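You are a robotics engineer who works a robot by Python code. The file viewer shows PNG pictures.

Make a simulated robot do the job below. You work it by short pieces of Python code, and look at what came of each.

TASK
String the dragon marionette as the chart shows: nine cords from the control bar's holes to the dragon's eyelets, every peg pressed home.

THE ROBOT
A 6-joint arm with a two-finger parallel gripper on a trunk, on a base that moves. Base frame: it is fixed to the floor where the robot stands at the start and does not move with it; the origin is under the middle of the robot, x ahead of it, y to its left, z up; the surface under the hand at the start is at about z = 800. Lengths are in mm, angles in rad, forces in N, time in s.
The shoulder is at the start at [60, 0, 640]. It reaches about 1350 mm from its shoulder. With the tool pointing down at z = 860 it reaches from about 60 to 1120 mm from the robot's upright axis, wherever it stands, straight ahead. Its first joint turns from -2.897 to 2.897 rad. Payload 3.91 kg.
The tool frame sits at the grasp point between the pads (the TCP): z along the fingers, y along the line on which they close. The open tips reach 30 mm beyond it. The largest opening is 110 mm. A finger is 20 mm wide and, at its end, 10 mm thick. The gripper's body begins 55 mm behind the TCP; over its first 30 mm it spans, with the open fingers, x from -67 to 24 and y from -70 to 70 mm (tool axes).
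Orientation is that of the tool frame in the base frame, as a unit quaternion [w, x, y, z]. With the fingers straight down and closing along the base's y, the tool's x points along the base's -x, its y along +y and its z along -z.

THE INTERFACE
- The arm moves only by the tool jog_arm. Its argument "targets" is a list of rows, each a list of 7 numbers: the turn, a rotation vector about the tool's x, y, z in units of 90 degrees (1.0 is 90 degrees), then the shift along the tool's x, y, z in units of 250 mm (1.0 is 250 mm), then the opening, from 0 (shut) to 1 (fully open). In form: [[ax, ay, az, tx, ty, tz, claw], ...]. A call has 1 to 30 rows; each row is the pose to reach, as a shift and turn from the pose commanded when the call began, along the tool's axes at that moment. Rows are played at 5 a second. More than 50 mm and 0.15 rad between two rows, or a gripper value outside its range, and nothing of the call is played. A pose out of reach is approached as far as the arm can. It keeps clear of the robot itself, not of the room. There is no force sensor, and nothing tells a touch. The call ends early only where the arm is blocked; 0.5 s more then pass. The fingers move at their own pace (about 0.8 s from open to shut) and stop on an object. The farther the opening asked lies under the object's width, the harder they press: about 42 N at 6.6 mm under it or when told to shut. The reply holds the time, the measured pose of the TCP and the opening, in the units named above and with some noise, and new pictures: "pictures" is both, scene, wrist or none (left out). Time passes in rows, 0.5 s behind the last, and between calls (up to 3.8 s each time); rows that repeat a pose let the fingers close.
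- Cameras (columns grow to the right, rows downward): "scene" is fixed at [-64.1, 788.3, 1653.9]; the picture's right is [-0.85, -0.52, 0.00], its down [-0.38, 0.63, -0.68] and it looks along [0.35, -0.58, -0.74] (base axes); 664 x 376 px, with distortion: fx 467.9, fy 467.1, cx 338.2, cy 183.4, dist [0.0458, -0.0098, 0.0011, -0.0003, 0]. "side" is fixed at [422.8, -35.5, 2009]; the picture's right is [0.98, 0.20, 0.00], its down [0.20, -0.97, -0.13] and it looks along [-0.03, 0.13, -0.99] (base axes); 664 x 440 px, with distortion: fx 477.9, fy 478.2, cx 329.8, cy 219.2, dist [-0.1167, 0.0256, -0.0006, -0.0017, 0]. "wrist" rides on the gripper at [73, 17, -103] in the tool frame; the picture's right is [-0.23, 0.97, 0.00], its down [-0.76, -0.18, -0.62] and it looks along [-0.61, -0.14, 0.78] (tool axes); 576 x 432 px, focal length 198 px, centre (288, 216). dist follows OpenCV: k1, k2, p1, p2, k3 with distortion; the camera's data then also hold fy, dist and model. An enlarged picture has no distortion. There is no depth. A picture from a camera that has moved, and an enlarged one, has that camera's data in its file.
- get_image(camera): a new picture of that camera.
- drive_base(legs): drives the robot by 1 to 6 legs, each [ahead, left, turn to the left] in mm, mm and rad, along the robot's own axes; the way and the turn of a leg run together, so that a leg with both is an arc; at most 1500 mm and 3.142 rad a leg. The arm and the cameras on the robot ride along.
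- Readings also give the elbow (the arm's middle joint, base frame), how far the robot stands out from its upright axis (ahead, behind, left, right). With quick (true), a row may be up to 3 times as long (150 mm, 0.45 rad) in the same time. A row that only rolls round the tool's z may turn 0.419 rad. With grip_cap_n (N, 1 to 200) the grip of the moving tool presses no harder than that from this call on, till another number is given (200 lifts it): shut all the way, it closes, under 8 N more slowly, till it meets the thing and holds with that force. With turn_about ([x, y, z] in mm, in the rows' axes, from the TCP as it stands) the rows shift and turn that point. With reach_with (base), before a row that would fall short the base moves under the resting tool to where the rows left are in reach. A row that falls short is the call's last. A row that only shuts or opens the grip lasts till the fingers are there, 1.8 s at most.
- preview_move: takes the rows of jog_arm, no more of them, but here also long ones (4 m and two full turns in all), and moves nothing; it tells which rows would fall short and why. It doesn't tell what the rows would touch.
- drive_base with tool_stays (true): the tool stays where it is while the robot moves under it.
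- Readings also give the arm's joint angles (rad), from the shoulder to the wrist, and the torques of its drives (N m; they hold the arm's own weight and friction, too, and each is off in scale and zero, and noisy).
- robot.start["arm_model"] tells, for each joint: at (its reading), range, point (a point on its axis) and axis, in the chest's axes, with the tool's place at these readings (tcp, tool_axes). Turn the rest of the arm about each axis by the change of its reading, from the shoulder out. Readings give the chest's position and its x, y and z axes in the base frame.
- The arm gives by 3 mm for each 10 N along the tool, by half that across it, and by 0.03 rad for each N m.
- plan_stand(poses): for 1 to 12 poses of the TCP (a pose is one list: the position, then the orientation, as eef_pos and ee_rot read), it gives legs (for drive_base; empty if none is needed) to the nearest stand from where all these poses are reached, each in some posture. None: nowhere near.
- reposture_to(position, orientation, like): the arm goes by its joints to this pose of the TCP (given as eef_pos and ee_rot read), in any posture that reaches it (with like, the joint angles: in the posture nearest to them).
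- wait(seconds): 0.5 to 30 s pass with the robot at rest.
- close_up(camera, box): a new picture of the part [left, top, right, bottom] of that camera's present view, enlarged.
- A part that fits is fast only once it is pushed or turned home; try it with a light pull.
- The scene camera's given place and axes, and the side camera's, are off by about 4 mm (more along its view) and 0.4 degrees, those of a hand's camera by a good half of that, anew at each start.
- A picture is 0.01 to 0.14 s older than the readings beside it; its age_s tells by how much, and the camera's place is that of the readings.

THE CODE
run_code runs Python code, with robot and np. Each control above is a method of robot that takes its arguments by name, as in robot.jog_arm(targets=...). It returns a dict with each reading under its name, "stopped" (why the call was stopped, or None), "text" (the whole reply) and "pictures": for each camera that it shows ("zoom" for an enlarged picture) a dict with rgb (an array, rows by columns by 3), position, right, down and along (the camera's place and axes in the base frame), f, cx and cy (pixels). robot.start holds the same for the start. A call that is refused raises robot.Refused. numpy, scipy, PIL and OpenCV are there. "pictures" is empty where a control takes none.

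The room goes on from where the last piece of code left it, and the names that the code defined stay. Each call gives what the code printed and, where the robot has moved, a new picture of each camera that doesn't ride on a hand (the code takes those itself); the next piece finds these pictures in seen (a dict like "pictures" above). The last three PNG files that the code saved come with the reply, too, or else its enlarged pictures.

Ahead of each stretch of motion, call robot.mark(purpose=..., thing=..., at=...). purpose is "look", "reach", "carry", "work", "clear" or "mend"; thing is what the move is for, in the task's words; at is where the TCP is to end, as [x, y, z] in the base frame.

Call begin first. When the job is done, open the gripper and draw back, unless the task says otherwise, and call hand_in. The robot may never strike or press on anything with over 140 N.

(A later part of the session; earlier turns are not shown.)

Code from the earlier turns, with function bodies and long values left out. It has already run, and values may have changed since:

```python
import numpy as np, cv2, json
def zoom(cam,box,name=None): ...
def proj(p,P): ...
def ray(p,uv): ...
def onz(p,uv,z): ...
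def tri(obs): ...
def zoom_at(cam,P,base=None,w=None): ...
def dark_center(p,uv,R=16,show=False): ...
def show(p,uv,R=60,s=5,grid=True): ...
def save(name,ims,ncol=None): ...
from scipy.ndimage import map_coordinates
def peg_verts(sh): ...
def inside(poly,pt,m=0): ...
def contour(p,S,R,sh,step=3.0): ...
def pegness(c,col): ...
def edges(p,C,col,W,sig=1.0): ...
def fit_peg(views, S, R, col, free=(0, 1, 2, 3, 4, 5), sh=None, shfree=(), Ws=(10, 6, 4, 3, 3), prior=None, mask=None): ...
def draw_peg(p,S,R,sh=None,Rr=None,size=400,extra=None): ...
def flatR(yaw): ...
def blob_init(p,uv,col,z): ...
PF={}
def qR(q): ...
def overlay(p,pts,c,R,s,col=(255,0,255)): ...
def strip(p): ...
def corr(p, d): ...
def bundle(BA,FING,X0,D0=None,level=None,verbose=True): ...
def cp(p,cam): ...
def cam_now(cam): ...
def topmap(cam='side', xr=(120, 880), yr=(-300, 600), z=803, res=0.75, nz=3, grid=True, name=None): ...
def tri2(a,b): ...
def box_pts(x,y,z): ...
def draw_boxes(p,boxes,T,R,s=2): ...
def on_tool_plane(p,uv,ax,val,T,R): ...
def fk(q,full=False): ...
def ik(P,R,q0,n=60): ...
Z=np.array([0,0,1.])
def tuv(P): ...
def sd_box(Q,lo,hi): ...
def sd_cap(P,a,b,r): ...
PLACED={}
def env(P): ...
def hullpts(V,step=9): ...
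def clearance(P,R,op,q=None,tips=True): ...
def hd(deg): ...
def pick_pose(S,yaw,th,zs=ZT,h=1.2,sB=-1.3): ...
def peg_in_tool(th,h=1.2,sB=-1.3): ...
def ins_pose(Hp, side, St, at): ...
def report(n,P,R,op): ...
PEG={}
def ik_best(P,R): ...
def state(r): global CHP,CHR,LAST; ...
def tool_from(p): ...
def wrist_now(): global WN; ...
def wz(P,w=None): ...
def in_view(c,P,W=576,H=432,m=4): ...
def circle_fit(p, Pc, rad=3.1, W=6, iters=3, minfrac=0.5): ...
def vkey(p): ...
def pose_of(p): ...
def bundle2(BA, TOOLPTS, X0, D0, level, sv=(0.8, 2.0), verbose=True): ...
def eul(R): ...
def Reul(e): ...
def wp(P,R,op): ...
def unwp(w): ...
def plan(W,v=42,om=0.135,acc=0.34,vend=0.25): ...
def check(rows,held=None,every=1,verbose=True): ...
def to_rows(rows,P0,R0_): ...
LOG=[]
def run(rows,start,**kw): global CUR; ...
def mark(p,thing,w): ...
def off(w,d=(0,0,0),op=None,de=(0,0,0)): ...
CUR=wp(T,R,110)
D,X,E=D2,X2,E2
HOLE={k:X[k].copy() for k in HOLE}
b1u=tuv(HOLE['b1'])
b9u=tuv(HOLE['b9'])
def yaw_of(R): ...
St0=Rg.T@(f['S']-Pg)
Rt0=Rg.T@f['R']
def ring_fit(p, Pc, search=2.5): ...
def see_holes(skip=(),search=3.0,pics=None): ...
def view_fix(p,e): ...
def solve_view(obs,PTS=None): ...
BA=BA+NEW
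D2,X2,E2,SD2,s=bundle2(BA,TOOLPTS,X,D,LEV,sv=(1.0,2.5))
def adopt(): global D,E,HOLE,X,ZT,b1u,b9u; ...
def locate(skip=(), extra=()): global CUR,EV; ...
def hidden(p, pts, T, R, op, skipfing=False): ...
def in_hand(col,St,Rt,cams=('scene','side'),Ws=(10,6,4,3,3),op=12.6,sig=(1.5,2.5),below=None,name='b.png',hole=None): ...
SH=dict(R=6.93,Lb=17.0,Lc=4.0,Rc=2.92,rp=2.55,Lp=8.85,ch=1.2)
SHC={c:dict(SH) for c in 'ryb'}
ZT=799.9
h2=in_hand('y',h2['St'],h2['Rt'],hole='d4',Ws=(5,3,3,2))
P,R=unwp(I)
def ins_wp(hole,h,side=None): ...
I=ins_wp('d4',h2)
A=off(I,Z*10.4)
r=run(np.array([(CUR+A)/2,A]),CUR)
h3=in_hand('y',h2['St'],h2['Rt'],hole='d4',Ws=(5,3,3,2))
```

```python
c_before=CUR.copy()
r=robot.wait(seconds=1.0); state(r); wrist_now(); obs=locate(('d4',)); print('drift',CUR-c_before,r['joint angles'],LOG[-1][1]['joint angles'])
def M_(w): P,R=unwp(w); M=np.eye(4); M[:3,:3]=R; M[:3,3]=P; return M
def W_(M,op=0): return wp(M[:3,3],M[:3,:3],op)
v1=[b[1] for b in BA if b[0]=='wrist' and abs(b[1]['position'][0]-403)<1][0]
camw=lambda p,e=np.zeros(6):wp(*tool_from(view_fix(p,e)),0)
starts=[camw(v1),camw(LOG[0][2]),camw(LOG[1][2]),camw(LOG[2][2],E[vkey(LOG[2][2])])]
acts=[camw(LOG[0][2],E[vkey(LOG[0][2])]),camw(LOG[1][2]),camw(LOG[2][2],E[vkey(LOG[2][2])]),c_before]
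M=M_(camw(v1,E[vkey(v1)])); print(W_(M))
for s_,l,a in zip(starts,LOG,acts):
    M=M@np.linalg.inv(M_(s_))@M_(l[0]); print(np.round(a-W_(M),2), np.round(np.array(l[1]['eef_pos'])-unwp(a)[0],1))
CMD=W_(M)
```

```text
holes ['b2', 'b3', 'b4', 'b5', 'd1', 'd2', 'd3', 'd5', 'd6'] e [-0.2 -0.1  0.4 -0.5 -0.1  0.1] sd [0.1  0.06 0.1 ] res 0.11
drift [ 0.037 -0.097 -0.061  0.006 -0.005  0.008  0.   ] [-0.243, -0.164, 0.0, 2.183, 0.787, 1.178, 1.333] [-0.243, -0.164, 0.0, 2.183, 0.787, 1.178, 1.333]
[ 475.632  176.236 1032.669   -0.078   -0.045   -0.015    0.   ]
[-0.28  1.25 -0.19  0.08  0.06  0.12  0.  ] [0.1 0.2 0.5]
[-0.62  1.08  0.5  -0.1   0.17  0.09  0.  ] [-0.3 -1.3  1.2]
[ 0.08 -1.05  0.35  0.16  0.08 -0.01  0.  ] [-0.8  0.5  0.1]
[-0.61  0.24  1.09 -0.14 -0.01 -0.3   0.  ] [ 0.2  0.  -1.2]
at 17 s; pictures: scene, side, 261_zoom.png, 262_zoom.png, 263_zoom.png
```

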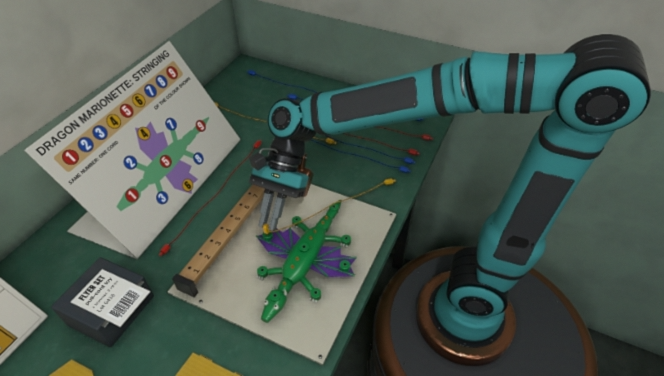

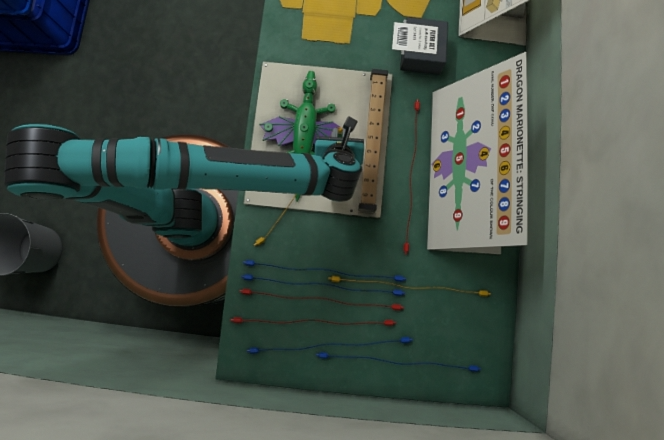

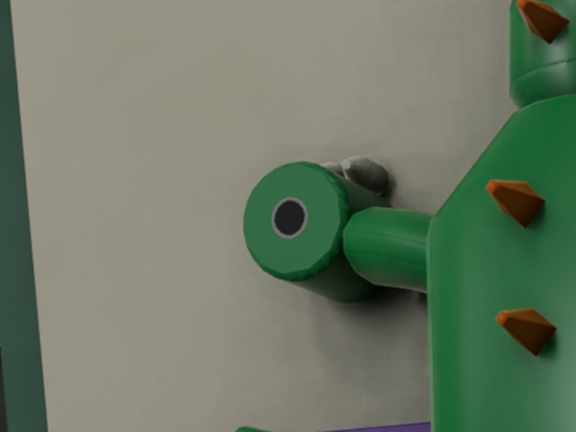

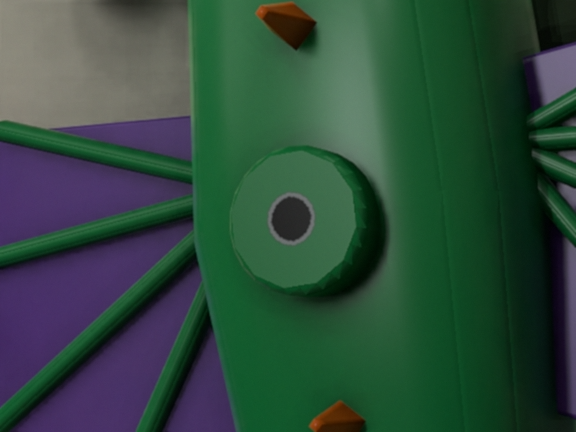

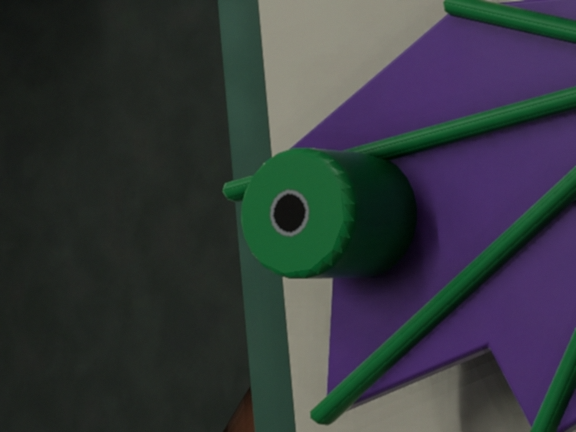

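```python
_run=run
def run(rows,start,**kw):
    global CMD,EV
    r=_run(rows,start,**kw); EV=np.zeros(6)
    CMD=W_(M_(CMD)@np.linalg.inv(M_(start))@M_(rows[-1]),rows[-1][6]); return r
A1=off(CUR,[0.65,-1.15,-1.5]); A2=off(A1,Z*-4.5)
mark('work','peg into eyelet 4',A2)
r=run(np.array([A1,A2]),CUR)
obs=locate(('d4',)); print('pose - aim',CUR-A2,'pose - cmd',CUR-CMD)
h4=in_hand('y',h3['St'],h3['Rt'],hole='d4',Ws=(5,3,3,2),below=HOLE['d4'][2]); print(r['joint torques'],r['joint angles'])
```

```text
t 17.8 open 12.3 cam pose - aim [-1.07  0.87  1.36 -0.06  0.24 -0.1 ] reading - cam [ 0.8 -0.7  0.1]
holes ['b2', 'b3', 'b4', 'b5', 'd1', 'd2', 'd3', 'd5', 'd6'] e [ 1.  -0.9 -0.2  0.5 -1.9 -0.3] sd [0.09 0.06 0.09] res 0.13
pose - aim [-0.018  0.025  1.178  0.013  0.253  0.044  0.   ] pose - cmd [-0.611  0.159  2.202 -0.122  0.233 -0.247  0.   ]
in hand [-3.   -0.09 37.8 ] tilt 41.6 ay 0.004 n [72, 34, 13] rms 0.25
shoulder-hole [ 0.04 -0.01  6.18] tip-hole [ 0.05 -0.06 -2.67] lean deg [ 0.1 -0.3]
[1.24, -12.31, -0.35, -15.7, 0.18, 0.39, 0.0] [-0.239, -0.161, 0.0, 2.19, 0.796, 1.175, 1.319]
at 18 s; pictures: scene, side, b.png
```

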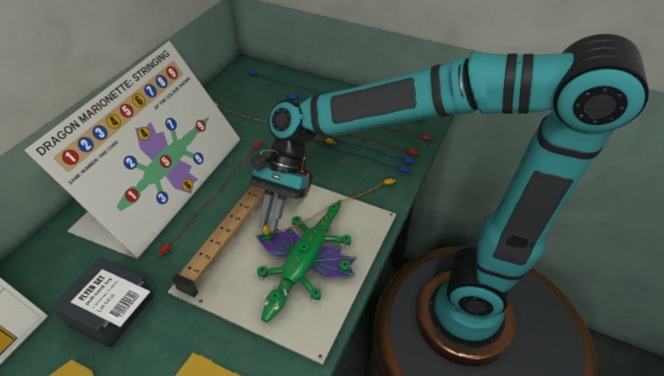

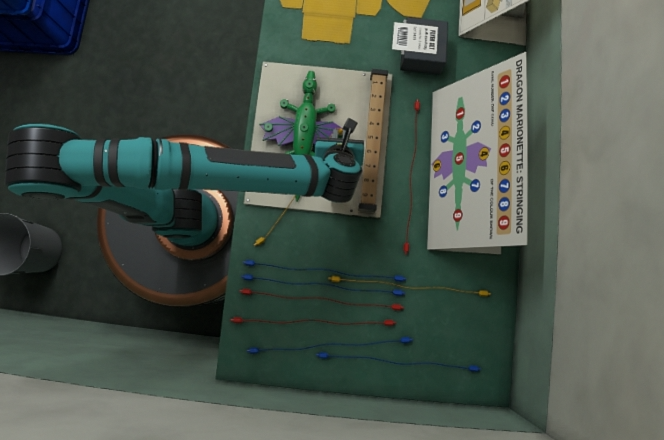

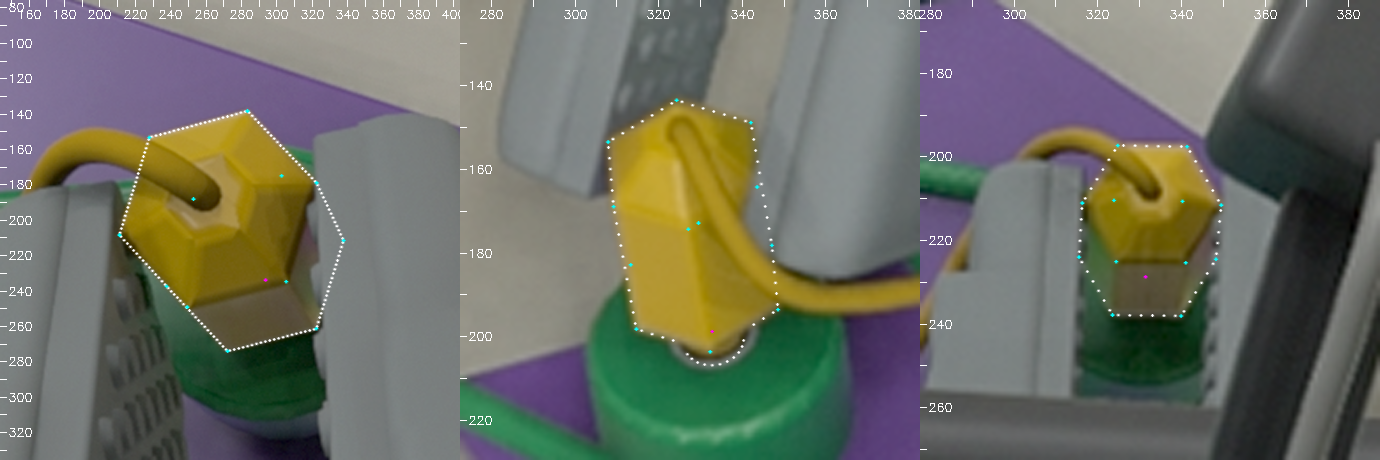

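```python
A=off(CUR,Z*-9.0)
mark('work','peg into eyelet 4',A)
r=run(np.array([off(CUR,Z*-4),off(CUR,Z*-7),A]),CUR)
obs=locate(('d4',)); print('pose - cmd',CUR-CMD)
h5=in_hand('y',h4['St'],h4['Rt'],hole='d4',Ws=(8,5,3,2),below=HOLE['d4'][2]); print(r['joint torques'],r['joint angles'])
```

```text
t 18.7 open 12.3 cam pose - aim [ 0.21 -0.04  1.81  0.13  0.15  0.17] reading - cam [-1.1 -0.4  1.1]
holes ['b2', 'b3', 'b4', 'b5', 'd1', 'd2', 'd3', 'd5', 'd6'] e [-0.3 -0.   0.6  1.9 -1.3 -1.6] sd [0.09 0.05 0.09] res 0.14
pose - cmd [-0.71   0.165  4.609 -0.007  0.475  0.041  0.   ]
in hand [-3.07 -0.13 37.75] tilt 42.1 ay 0.000 n [63, 28, 12] rms 0.30
shoulder-hole [-0.05 -0.12 -0.43] tip-hole [-0.03 -0.19 -9.28] lean deg [ 0.1 -0.5]
[1.23, -10.2, 0.01, -13.54, -1.17, 0.18, -0.07] [-0.237, -0.157, 0.0, 2.201, 0.805, 1.162, 1.304]
at 19 s; pictures: scene, side, b.png
```

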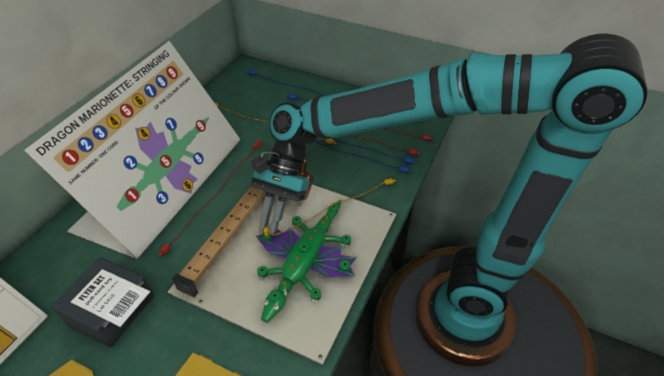

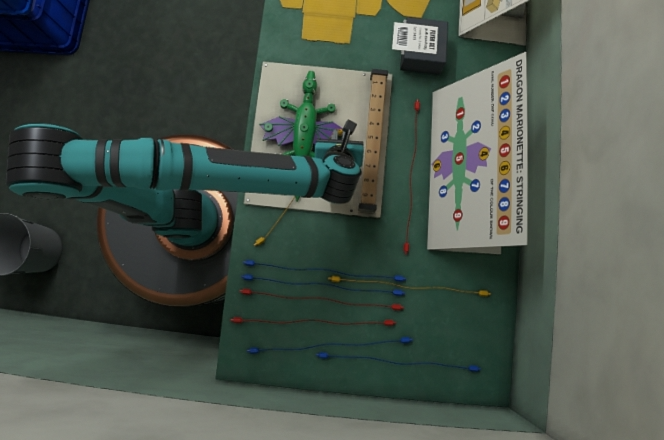

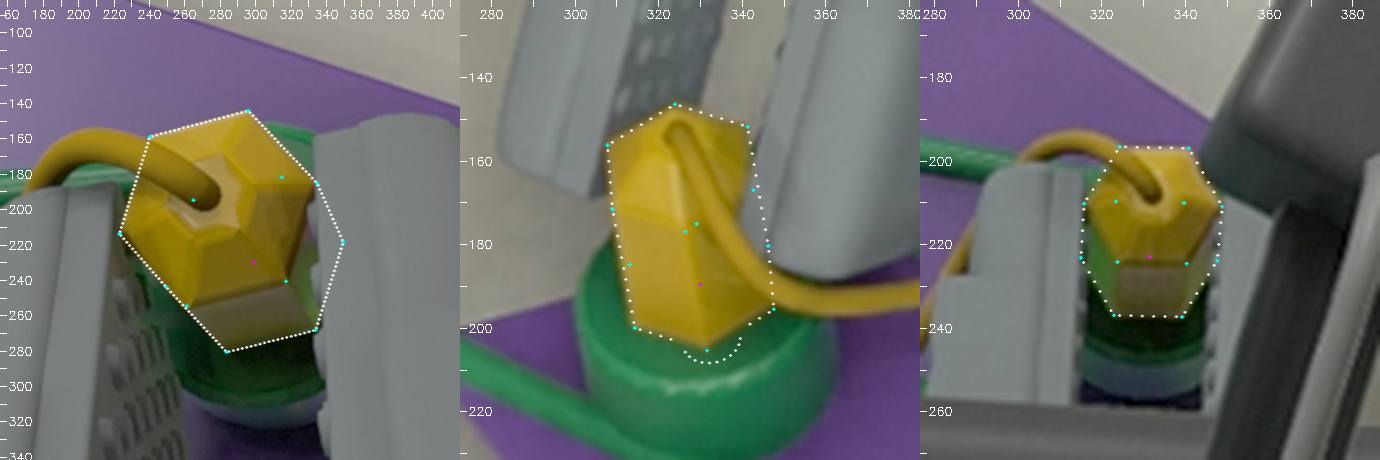

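```python
home=CUR.copy()
A=off(CMD,Z*6.3)
mark('work','light pull on the peg in eyelet 4',A)
r=run(np.array([off(CMD,Z*3.5),A]),CMD)
obs=locate(('d4',)); print('pose - cmd',CUR-CMD,'rise',CUR-home)
h6=in_hand('y',h5['St'],h5['Rt'],hole='d4',Ws=(8,5,3,2),below=HOLE['d4'][2]); print(r['joint torques'],r['joint angles'])
```

```text
t 19.3 open 12.3 cam pose - aim [-2.65  0.29 -2.45 -0.18 -0.33 -0.41] reading - cam [ 1.2 -0.4  1.4]
holes ['b2', 'b3', 'b4', 'b5', 'd1', 'd2', 'd3', 'd5', 'd6'] e [ 1.9 -0.   0.8  0.2 -1.3 -1.4] sd [0.09 0.05 0.09] res 0.14
pose - cmd [-0.687  0.297 -1.643 -0.194 -0.326 -0.307  0.   ] rise [ 0.023  0.133  0.048 -0.187 -0.802 -0.348  0.   ]
in hand [-3.09 -0.15 37.85] tilt 41.9 ay 0.001 n [64, 28, 13] rms 0.32
shoulder-hole [-0.06  0.01 -0.46] tip-hole [-0.06 -0.17 -9.31] lean deg [-0.  -1.2]
[-0.13, -16.76, -0.25, -23.14, 1.7, 0.8, -0.15] [-0.243, -0.157, 0.0, 2.197, 0.789, 1.162, 1.319]
at 19 s; pictures: scene, side, b.png
```

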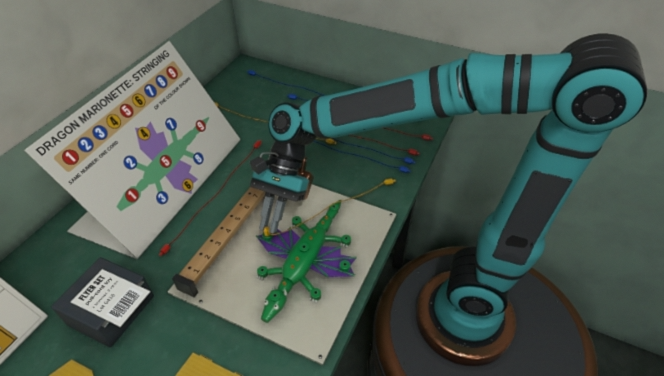

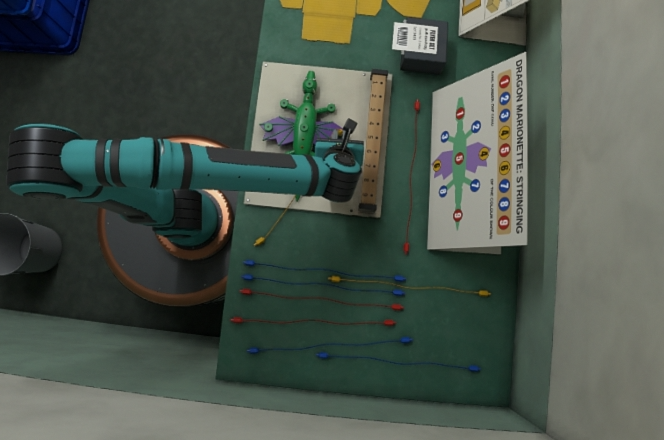

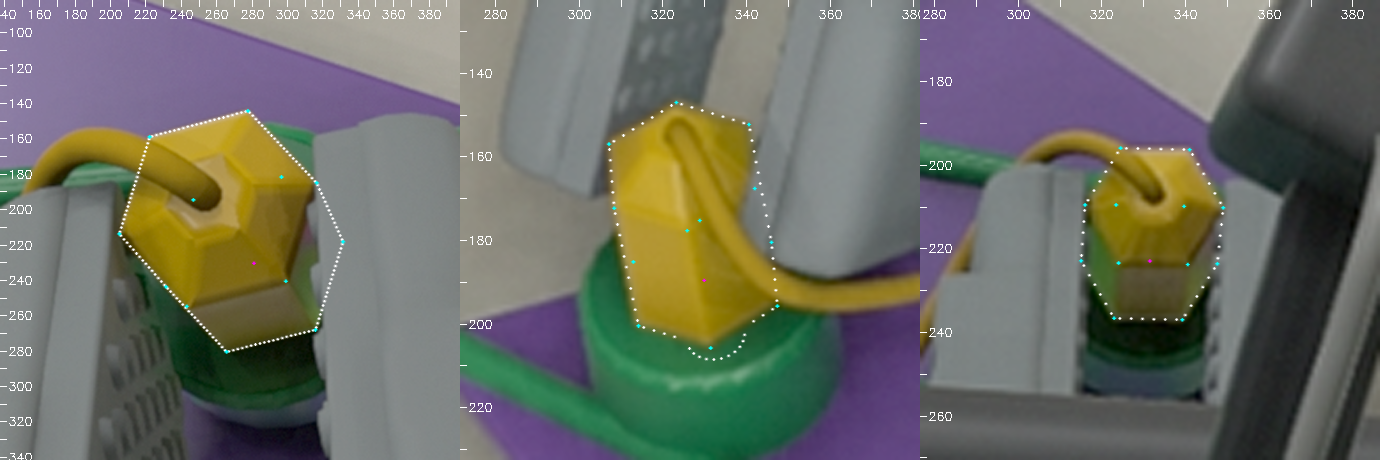

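```python
PLACED['d4']='y'
def find_peg(col,xy,yaw=None,zs=None,cams=('side','scene'),name='b.png',free=(0,1,4,5)):
    zs=ZT if zs is None else zs; P=np.array([xy[0],xy[1],zs+6.0]); p=cp(zoom_at(cams[0],P,cam_now(cams[0])),cams[0]); P=blob_init(p,proj(p,P),col,zs+6.0)
    views=[cp(zoom_at(c,P,cam_now(c)),c) for c in cams]; best=None
    if yaw is None:
        pg=pegness(cv2.GaussianBlur(views[0]['rgb'],(0,0),0.8),col); sc_=[]
        for yw in range(0,360,5):
            R=flatR(np.radians(yw)); S=P+R[:,2]*9.5
            ins=np.array([[x,0,z] for x in (-5.5,0,5.5) for z in (-1,-8,-15)]+[[x,0,z] for x in (-1.8,1.8) for z in (3,7)]*2); out=np.array([[x,0,z] for x in (-9,9) for z in (-1,-8,-15)]+[[x,0,z] for x in (-5,5) for z in (2.5,6)]+[[0,0,12]]*3)
            sm=lambda A:np.clip(map_coordinates(pg,proj(views[0],S+A@R.T).T[::-1],order=1),0,0.25).mean()
            sc_.append(sm(ins)-sm(out))
        yaw=5*int(np.argmax(sc_))
    R=flatR(np.radians(yaw)); f=fit_peg(views[:1],P+R[:,2]*9.5,R,col,free=(0,1,4),sh=SH)
    f=fit_peg(views,f['S'],f['R'],col,free=free,sh=SH,Ws=(5,3,3))
    print('peg',np.round(f['S'],1),'yaw %.1f'%yaw_of(f['R']),'pitch %.1f'%np.degrees(np.arcsin(f['R'][2,2])),'n',[len(d[1]) for d in f['data']],'rms %.2f'%f['rms'])
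    if name: save(name,[draw_peg(p,f['S'],f['R'],Rr=60,size=400) for p in views])
    return f
P=onz(cam_now('side'),(260,241),806); print(P)
pf=find_peg('y',P)
G=wp(*pick_pose(pf['S'],yaw_of(pf['R']),43,ZT,h=1.2),30); report('pick',*unwp(G),30)
St,at=peg_in_tool(43)
for sd_ in (6,-10,-30): report('b4 %d'%sd_,*ins_pose(HOLE['b4'],sd_,St,at),22)
```

```text
[237.021  30.299 806.   ]
peg [231.   23.6 805.9] yaw -133.7 pitch 0.0 n [57, 54] rms 0.47
pick [-0.19 -0.22  2.35 -0.41  1.66  2.62] lim 0.22 [(1.2, 'tip', 'table'), (17.3, 'finger', 'table'), (30.8, 'cam', 'board'), (45.7, 'body', 'board')]
b4 6 [-0.44  0.34  1.63  0.26  1.96  0.34] lim 0.05 [(0.7, 'tip', 'bar'), (3.5, 'hinge', 'chart'), (4.5, 'block', 'chart'), (12.4, 'wrist', 'chart')]
b4 -10 [-0.38  0.3   1.68  0.42  1.87  0.53] lim 0.13 [(0.7, 'tip', 'bar'), (3.8, 'block', 'chart'), (8.6, 'hinge', 'chart'), (16.7, 'finger', 'bar')]
b4 -30 [-0.32  0.24  1.76  0.59  1.73  0.76] lim 0.28 [(0.7, 'tip', 'bar'), (15.7, 'finger', 'bar'), (19.0, 'block', 'chart'), (33.5, 'hinge', 'chart')]
at 19 s; pictures: b.png
```

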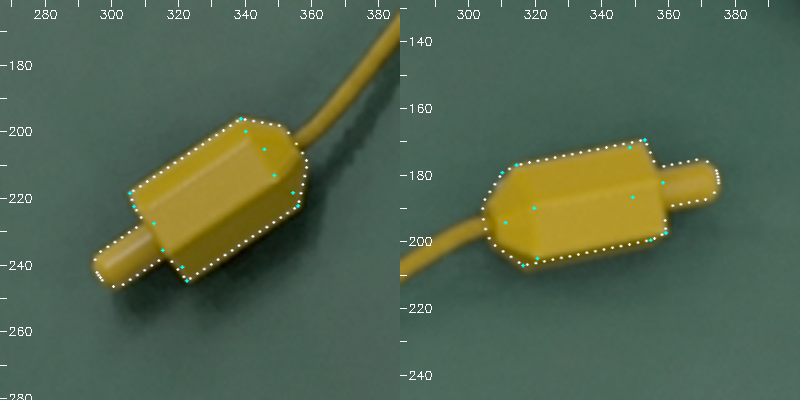

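```python
def release(up=32,back=10,op=23):
    w0=off(CMD,op=op); w1=off(w0,Z*up+hd(CMD[3])*back); return w0,w1
def pre_of(G): return off(G,Z*16-hd(G[3])*6)
G=wp(*pick_pose(pf['S'],yaw_of(pf['R']),48,ZT,h=1.2),30); PRE=pre_of(G)
w0,w1=release()
W=[w0,off(w1,Z*25),np.r_[300,170,925,-108,-3,0,30],off(PRE,Z*55-hd(G[3])*10,de=(0,4,0)),PRE]
rows=np.vstack([w0,plan(W)]); check(rows)
mark('reach','second peg of the yellow cord for number 4',PRE)
r=run(rows,CMD)
def see_peg(col,pf,name='b.png'):
    # the lying peg as the wrist camera sees it now; the result is in this view's frame
    S=pf['S']; z=wz(S-pf['R'][:,2]*8); pc=cp(z,'wrist')
    f=fit_peg([pc],S,pf['R'],col,free=(0,1,2),Ws=(22,14,8),prior=lambda S2,R2:(S2-S)/0.6,sh=SH)
    f=fit_peg([pc],f['S'],f['R'],col,free=(0,1,2,4,5),Ws=(6,4,3),prior=lambda S2,R2:np.r_[(S2-S)/0.7,(yaw_of(R2)-yaw_of(pf['R'])+180)%360-180],sh=SH)
    print('seen - map',np.round(f['S']-S,2),'yaw %.1f'%yaw_of(f['R']),'n',f['n'],'rms %.2f'%f['rms'],'pose - cmd',np.round(CUR-CMD,1))
    if name: save(name,[draw_peg(pc,f['S'],f['R'],Rr=160,size=500),cv2.resize(WN['rgb'],(667,500),interpolation=cv2.INTER_CUBIC)])
    return f
f=see_peg('y',pf)
```

```text
rows 18 lim 0.24 dq 0.14 q6 1.16 end q [-0.21 -0.2   2.32 -0.44  1.74  2.64] [(3.8, 'tip', 'pegs', 0), (14.8, 'finger', 'pegs', 0), (27.8, 'block', 'board', 0), (34.5, 'cam', 'board', 17)]
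t 23.6 open 29.5 cam pose - aim [-1.14 -1.29  1.31  0.16 -0.19 -0.36] reading - cam [-0.3  1.5 -1.3]
seen - map [-0.02 -0.05  0.58] yaw -133.9 n 101 rms 0.36 pose - cmd [-1.1 -1.3  1.3  0.2 -0.2 -0.4  0. ]
at 24 s; pictures: scene, side, b.png
```

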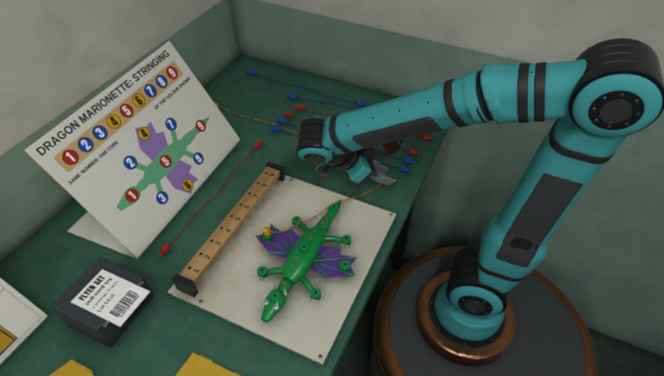

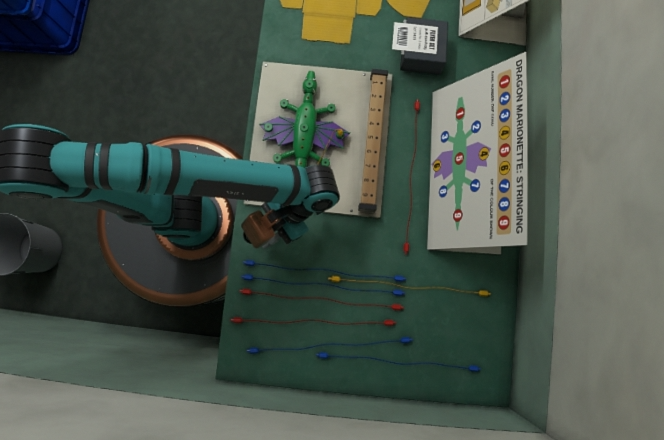

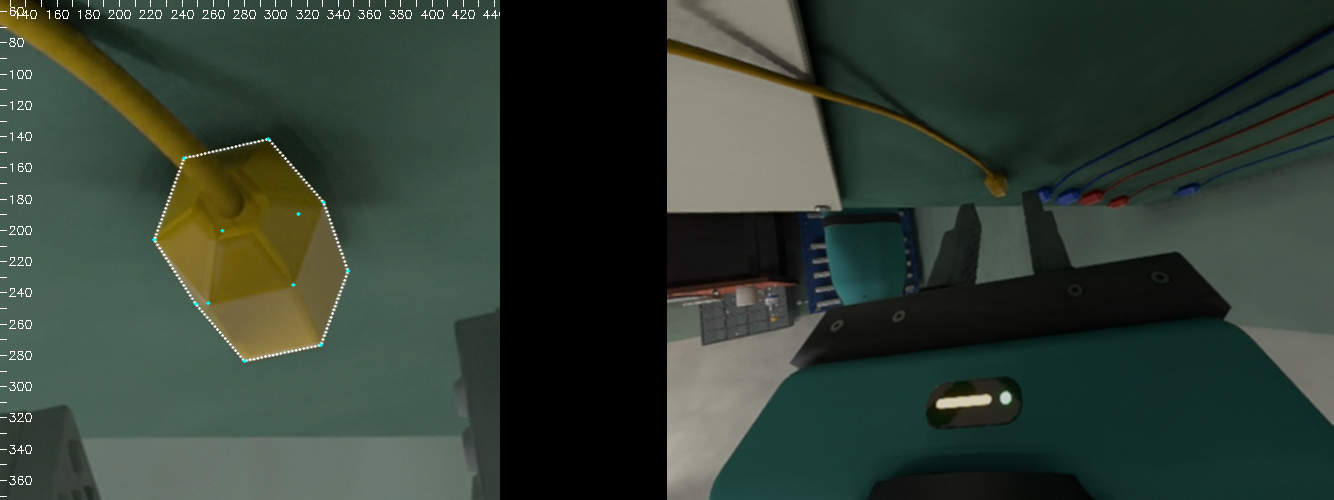

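```python
def grasp(f,th,col,thing,h=1.2,sB=-1.2,op=None):
    global HELD
    G=wp(*pick_pose(f['S'],yaw_of(f['R']),th,f['S'][2]-6.0,h=h,sB=sB),CUR[6]); G[3]=(G[3]-CUR[3]+180)%360-180+CUR[3]
    rows=np.vstack([plan([CUR,off(G,Z*6),G],v=12),off(G,op=0)])
    mark('reach',thing,G); r=run(rows,CUR)
    Pg,Rg=unwp(G); HELD=in_hand(col,Rg.T@(f['S']-Pg),Rg.T@f['R'],cams=(),sig=(0.5,1.5),op=r['opening']+0.3)
    print('planned',np.round(Rg.T@(f['S']-Pg),2)); return r
r=grasp(f,48,'y','second peg of the yellow cord for number 4')
I=ins_wp('b4',HELD,-30); PRE=off(I,Z*13)
W=[CMD,off(CMD,Z*70+[10,5,0],de=(5,6,0)),np.r_[390,60,1075,-85,0,0,0],np.r_[435,200,1010,-50,30,0,0],np.r_[440,350,930,-32,I[4],0,0],off(PRE,Z*30),PRE]
rows=plan(W,v=36); check(rows)
def span(rows,hole): return np.round([np.linalg.norm(w[:3]-HOLE[hole]-Z*21) for w in rows])
print(span(rows,'d4'))
_=topmap('scene',xr=(150,550),yr=(0,550),z=820,res=0.6,name='a.png')
```

```text
t 25.3 open 12.5 cam pose - aim [-0.08  1.39  0.57 -0.25  0.01  0.27] reading - cam [-0.7  1.5  0.4]
in hand [-4.28 -0.06 39.36] tilt 42.4 ay -0.002 n [79] rms 0.27
planned [-3.32 -0.   37.63]
rows 25 lim 0.23 dq 0.14 q6 1.58 end q [-0.33  0.21  1.75  0.54  1.7   0.78] [(11.9, 'tip', 'table', 0), (26.9, 'finger', 'table', 0), (31.7, 'block', 'chart', 24), (32.3, 'cam', 'board', 0)]
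[342. 336. 327. 321. 317. 317. 318. 320. 322. 321. 317. 308. 295. 275. 251. 224. 195. 166. 139. 116. 100.  95.  99.  99.  99.]
at 25 s; pictures: scene, side, b.png, a.png
```

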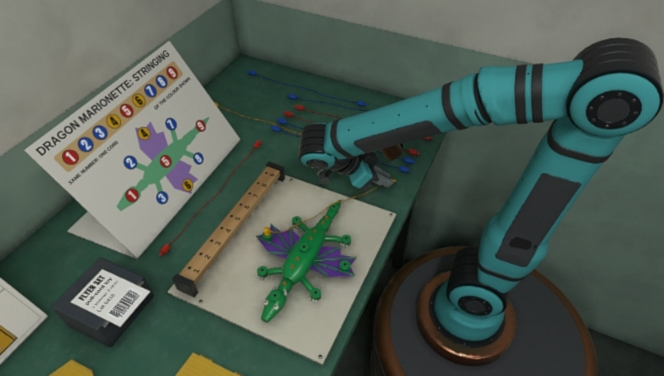

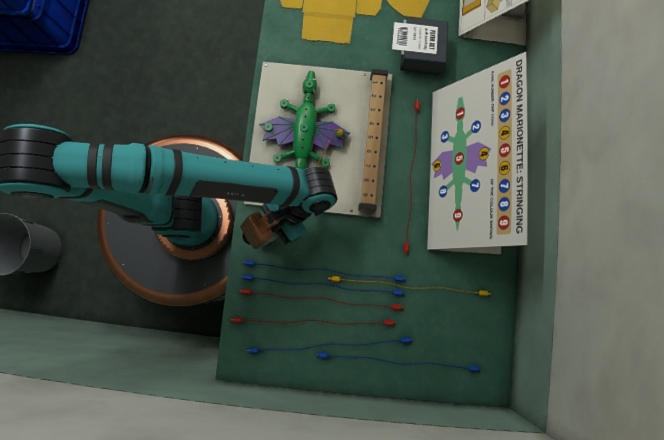

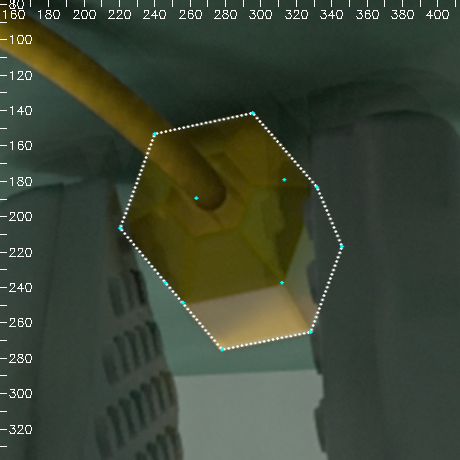

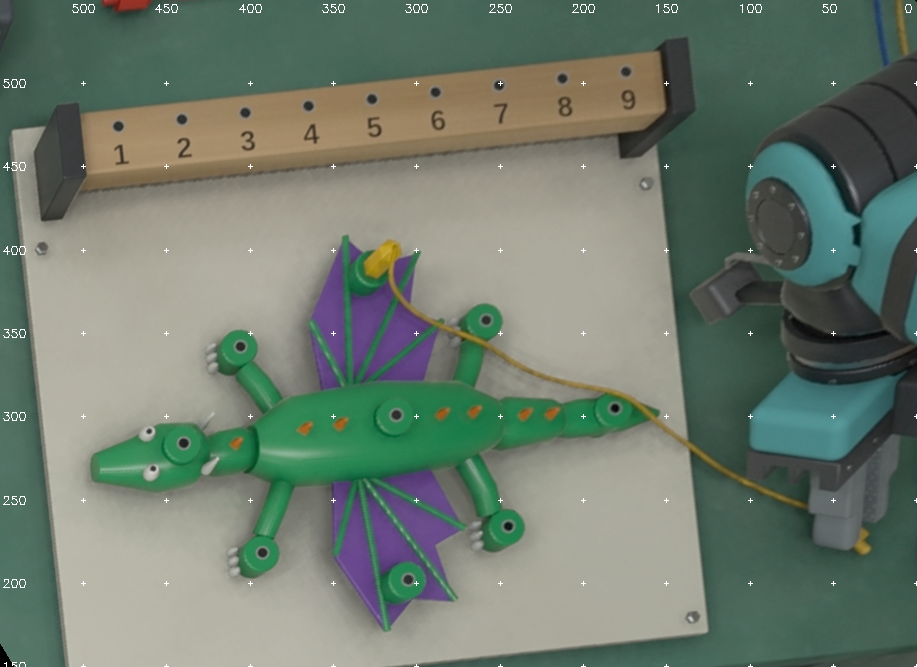

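```python
HELD['St']=HELD['St']-HELD['Rt'][:,2]*1.5
mark('carry','yellow cord to bar hole 4',PRE)
r=run(rows,CMD)
obs=locate(('b4',)); print('pose - cmd',CUR-CMD)
HELD=in_hand('y',HELD['St'],HELD['Rt'],hole='b4'); print(r['joint torques'],r['joint angles'])
save('a.png',cv2.resize(WN['rgb'],None,fx=1.6,fy=1.6,interpolation=cv2.INTER_CUBIC))
```

```text
t 31.3 open 12.5 cam pose - aim [-2.47  0.52  0.58 -0.15 -0.03 -0.21] reading - cam [1.1 0.9 0.5]
holes ['b1', 'b2', 'b3', 'd2', 'd3', 'd5', 'd6', 'd7', 'd8', 'd9'] e [ 1.3  0.6  0.5  1.6 -1.4 -1.1] sd [0.06 0.12 0.16] res 0.39
pose - cmd [-1.129  1.136  1.115 -0.107 -0.057 -0.055  0.   ]
in hand [-4.59 -0.28 39.98] tilt 42.6 ay -0.010 n [97, 53, 19] rms 0.57
shoulder-hole [-1.39  1.03 13.44] tip-hole [-1.4   0.95  4.59] lean deg [-0.  -0.6]
[0.91, -36.85, -1.14, -18.43, 0.62, 0.94, -0.17] [-0.337, 0.204, 0.0, 1.752, 0.541, 1.7, 0.782]
at 31 s; pictures: scene, side, b.png, a.png
```

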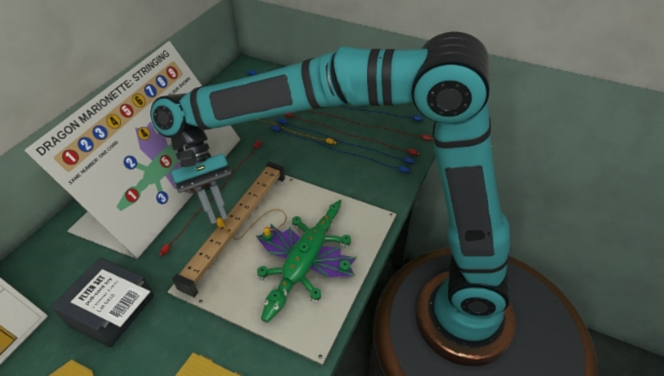

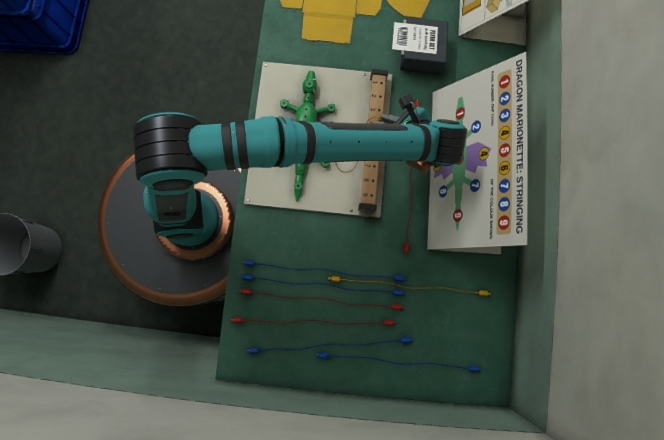

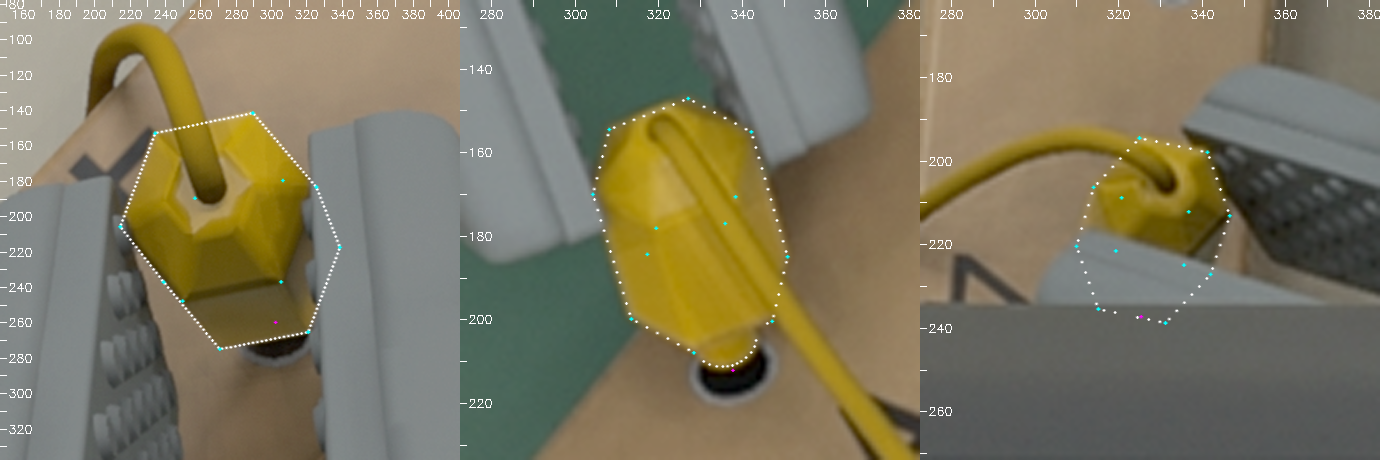

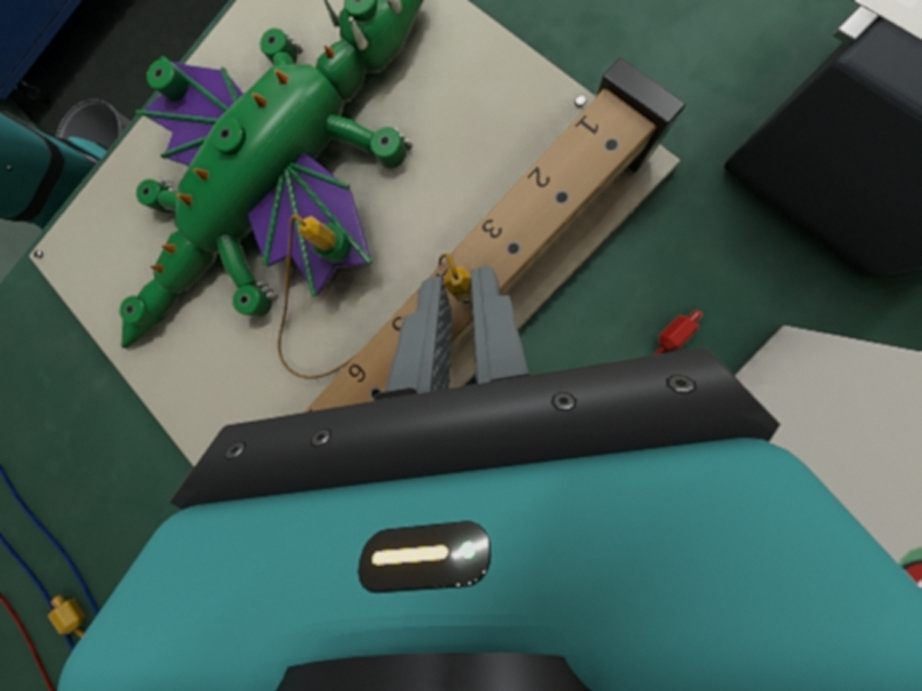

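```python
def enter(hole,col,depth=1.8,gain=0.85):
    global HELD
    I=ins_wp(hole,HELD); d=I-CUR; d[:2]*=gain; d[6]=0; A=CUR+d; A[2]=I[2]+SH['Lp']-depth
    A1=A.copy(); A1[2]=min(CUR[2],I[2]+SH['Lp']+1.5)
    mark('work','peg into '+NAME(hole),A); r=run(np.array([A1,A]),CUR)
    locate((hole,)); print('pose - cmd',np.round(CUR-CMD,2),'pose - aim',np.round(CUR-A,2))
    HELD=in_hand(col,HELD['St'],HELD['Rt'],hole=hole,Ws=(6,4,3,2),below=HOLE[hole][2],op=r['opening']+0.3); print(r['joint torques'])
NAME=lambda k:('bar hole ' if k[0]=='b' else 'eyelet ')+k[1]
enter('b4','y')
```

```text
t 32.2 open 12.5 cam pose - aim [-0.18  0.36 -0.04 -0.2   0.39 -0.19] reading - cam [ 0.4 -1.8 -0.4]
holes ['b1', 'b2', 'b3', 'd2', 'd3', 'd5', 'd6', 'd7', 'd8', 'd9'] e [ 0.9 -0.9  0.  -1.2 -0.3 -0.3] sd [0.06 0.12 0.15] res 0.39
pose - cmd [-0.42  0.56  1.1  -0.38  0.29 -0.31  0.  ] pose - aim [ 0.7  -0.57 -0.02 -0.27  0.34 -0.26  0.  ]
in hand [-4.32 -0.2  39.87] tilt 41.9 ay -0.006 n [94, 43, 18] rms 0.38
shoulder-hole [ 0.37 -0.27  7.3 ] tip-hole [ 0.24 -0.19 -1.55] lean deg [-0.9  0.6]
[1.53, -34.0, -0.54, -18.03, 0.03, 0.55, 0.0]
at 32 s; pictures: scene, side, b.png
```

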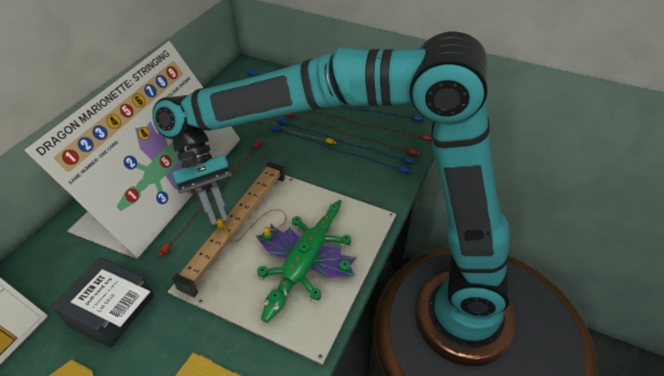

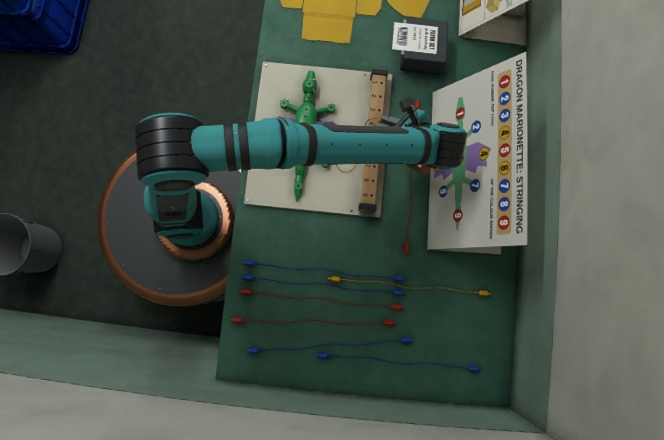

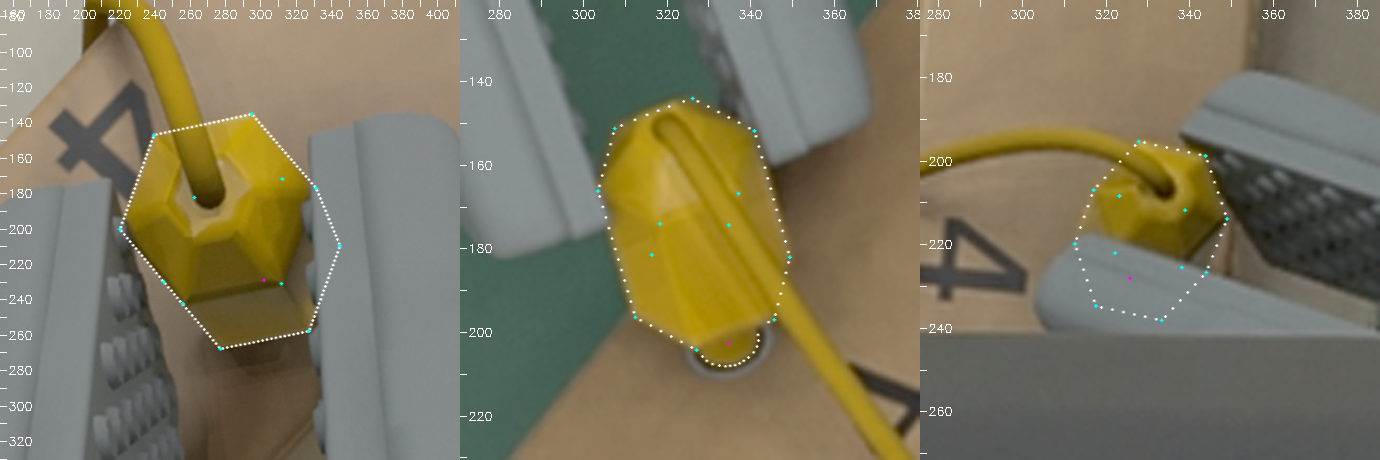

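```python
def press(hole,col,over=3.8,lat=0.7):
    global HELD,HOME
    d=HELD['S']-HOLE[hole]; tipd=HELD['tip']-HOLE[hole]; c=-(d+tipd)/2*lat; c[2]=0
    pre=max((CUR-CMD)[2]-1.1,0); dz=d[2]+0.45+over-pre
    A=off(CMD,c-Z*dz); n=max(int(np.ceil(dz/4.2)),1)
    rows=np.array([off(CMD,c*min(1,2*(i+1)/n)-Z*dz*(1-(1-(i+1)/n)**1.3)) for i in range(n)])
    mark('work','press the peg home in '+NAME(hole),A); r=run(rows,CMD)
    locate((hole,)); print('pose - cmd',np.round(CUR-CMD,2))
    HELD=in_hand(col,HELD['St'],HELD['Rt'],hole=hole,Ws=(10,6,4,3,2),below=HOLE[hole][2],op=r['opening']+0.3); print(r['joint torques']); HOME=CUR.copy()
def pull(hole,col,amt=1.3):
    global HELD
    dz=(CUR-CMD)[2]+amt; A=off(CMD,Z*dz)
    mark('work','light pull on the peg in '+NAME(hole),A); r=run(np.array([off(CMD,Z*dz*0.6),A]),CMD)
    locate((hole,)); print('pose - cmd',np.round(CUR-CMD,2),'rise',np.round(CUR-HOME,2)[:3])
    HELD=in_hand(col,HELD['St'],HELD['Rt'],hole=hole,Ws=(8,5,3,2),below=HOLE[hole][2],op=r['opening']+0.3); print(r['joint torques'])
press('b4','y')
```

```text
t 33.0 open 12.5 cam pose - aim [-1.73  1.58  5.59 -0.31  0.68 -0.29] reading - cam [ 0.1  0.2 -1.1]
holes ['b1', 'b2', 'b3', 'd2', 'd3', 'd5', 'd6', 'd7', 'd8', 'd9'] e [ 1.3 -1.2 -0.4  0.3 -2.1 -2. ] sd [0.06 0.11 0.14] res 0.42
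pose - cmd [-0.38  0.48  5.18 -0.36  0.59 -0.19  0.  ]
in hand [-4.36 -0.29 40.03] tilt 42.0 ay -0.011 n [59, 34, 19] rms 0.38
shoulder-hole [ 0.06 -0.2  -0.31] tip-hole [-0.13 -0.11 -9.16] lean deg [-1.2  0.6]
[2.57, -27.78, -0.57, -11.91, -2.08, -0.28, -0.1]
at 33 s; pictures: scene, side, b.png
```

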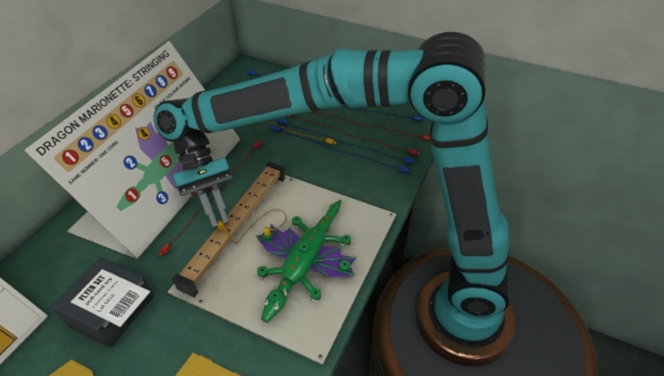

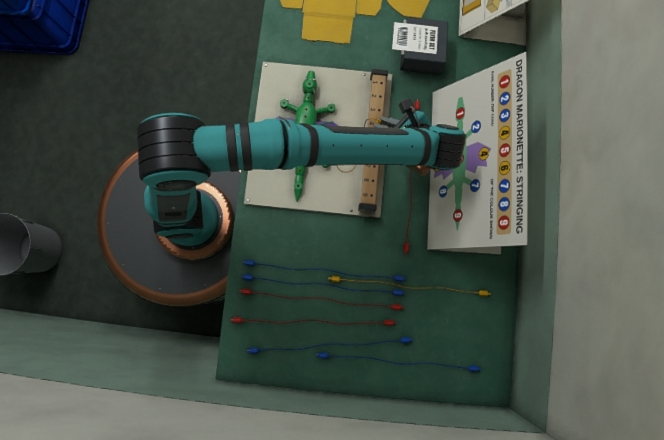

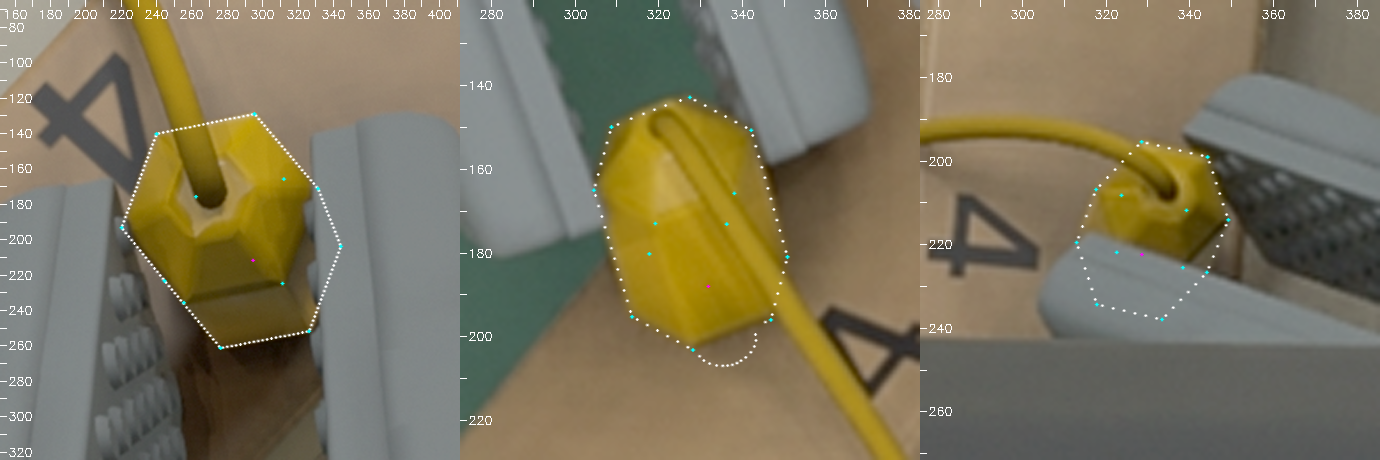

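```python
pull('b4','y')
PLACED['b4']='y'
pf=find_peg('b',PEG['B1b'][0]-hd(6)*9,yaw=6,name='a.png',free=(0,1,4))
print(PEG['B1b'])
G=wp(*pick_pose(pf['S'],yaw_of(pf['R']),50,ZT,h=2.0),23); PRE=pre_of(G)
w0,w1=release(back=4)
W=[w0,off(w1,Z*30),np.r_[530,200,940,-14,5,0,23],off(PRE,Z*70-hd(G[3])*10+[0,15,0],de=(0,10,0)),PRE]
rows=np.vstack([w0,plan(W)]); _=check(rows)
```

```text
t 33.6 open 12.5 cam pose - aim [-0.99  1.04 -1.73 -0.27  0.22 -0.29] reading - cam [-0.7  0.9 -0.3]
holes ['b1', 'b2', 'b3', 'd2', 'd3', 'd5', 'd6', 'd7', 'd8', 'd9'] e [ 0.5 -0.6  0.4 -0.2  0.9 -2.7] sd [0.06 0.11 0.14] res 0.41
pose - cmd [-0.46  0.53 -1.29 -0.46  0.26 -0.34  0.  ] rise [-0.08  0.05  0.01]
in hand [-4.38 -0.27 40.02] tilt 42.1 ay -0.010 n [59, 35, 18] rms 0.31
shoulder-hole [ 0.04 -0.17 -0.31] tip-hole [-0.09 -0.13 -9.15] lean deg [-0.9  0.3]
[2.65, -37.99, 0.14, -19.4, 0.21, 1.57, -0.09]
peg [608.   11.5 805.9] yaw 5.1 pitch 0.0 n [57, 46] rms 0.43
(array([608.042,  12.076, 805.779]), np.float64(6.238039304951264))
rows 17 lim 0.27 dq 0.35 q6 0.24 end q [ 0.17 -0.11  2.25  0.95  0.24 -1.1 ] [(3.7, 'tip', 'bar', 0), (17.3, 'finger', 'pegs', 0), (25.7, 'block', 'chart', 0), (38.4, 'cam', 'table', 16)]
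at 34 s; pictures: scene, side, b.png, a.png
```

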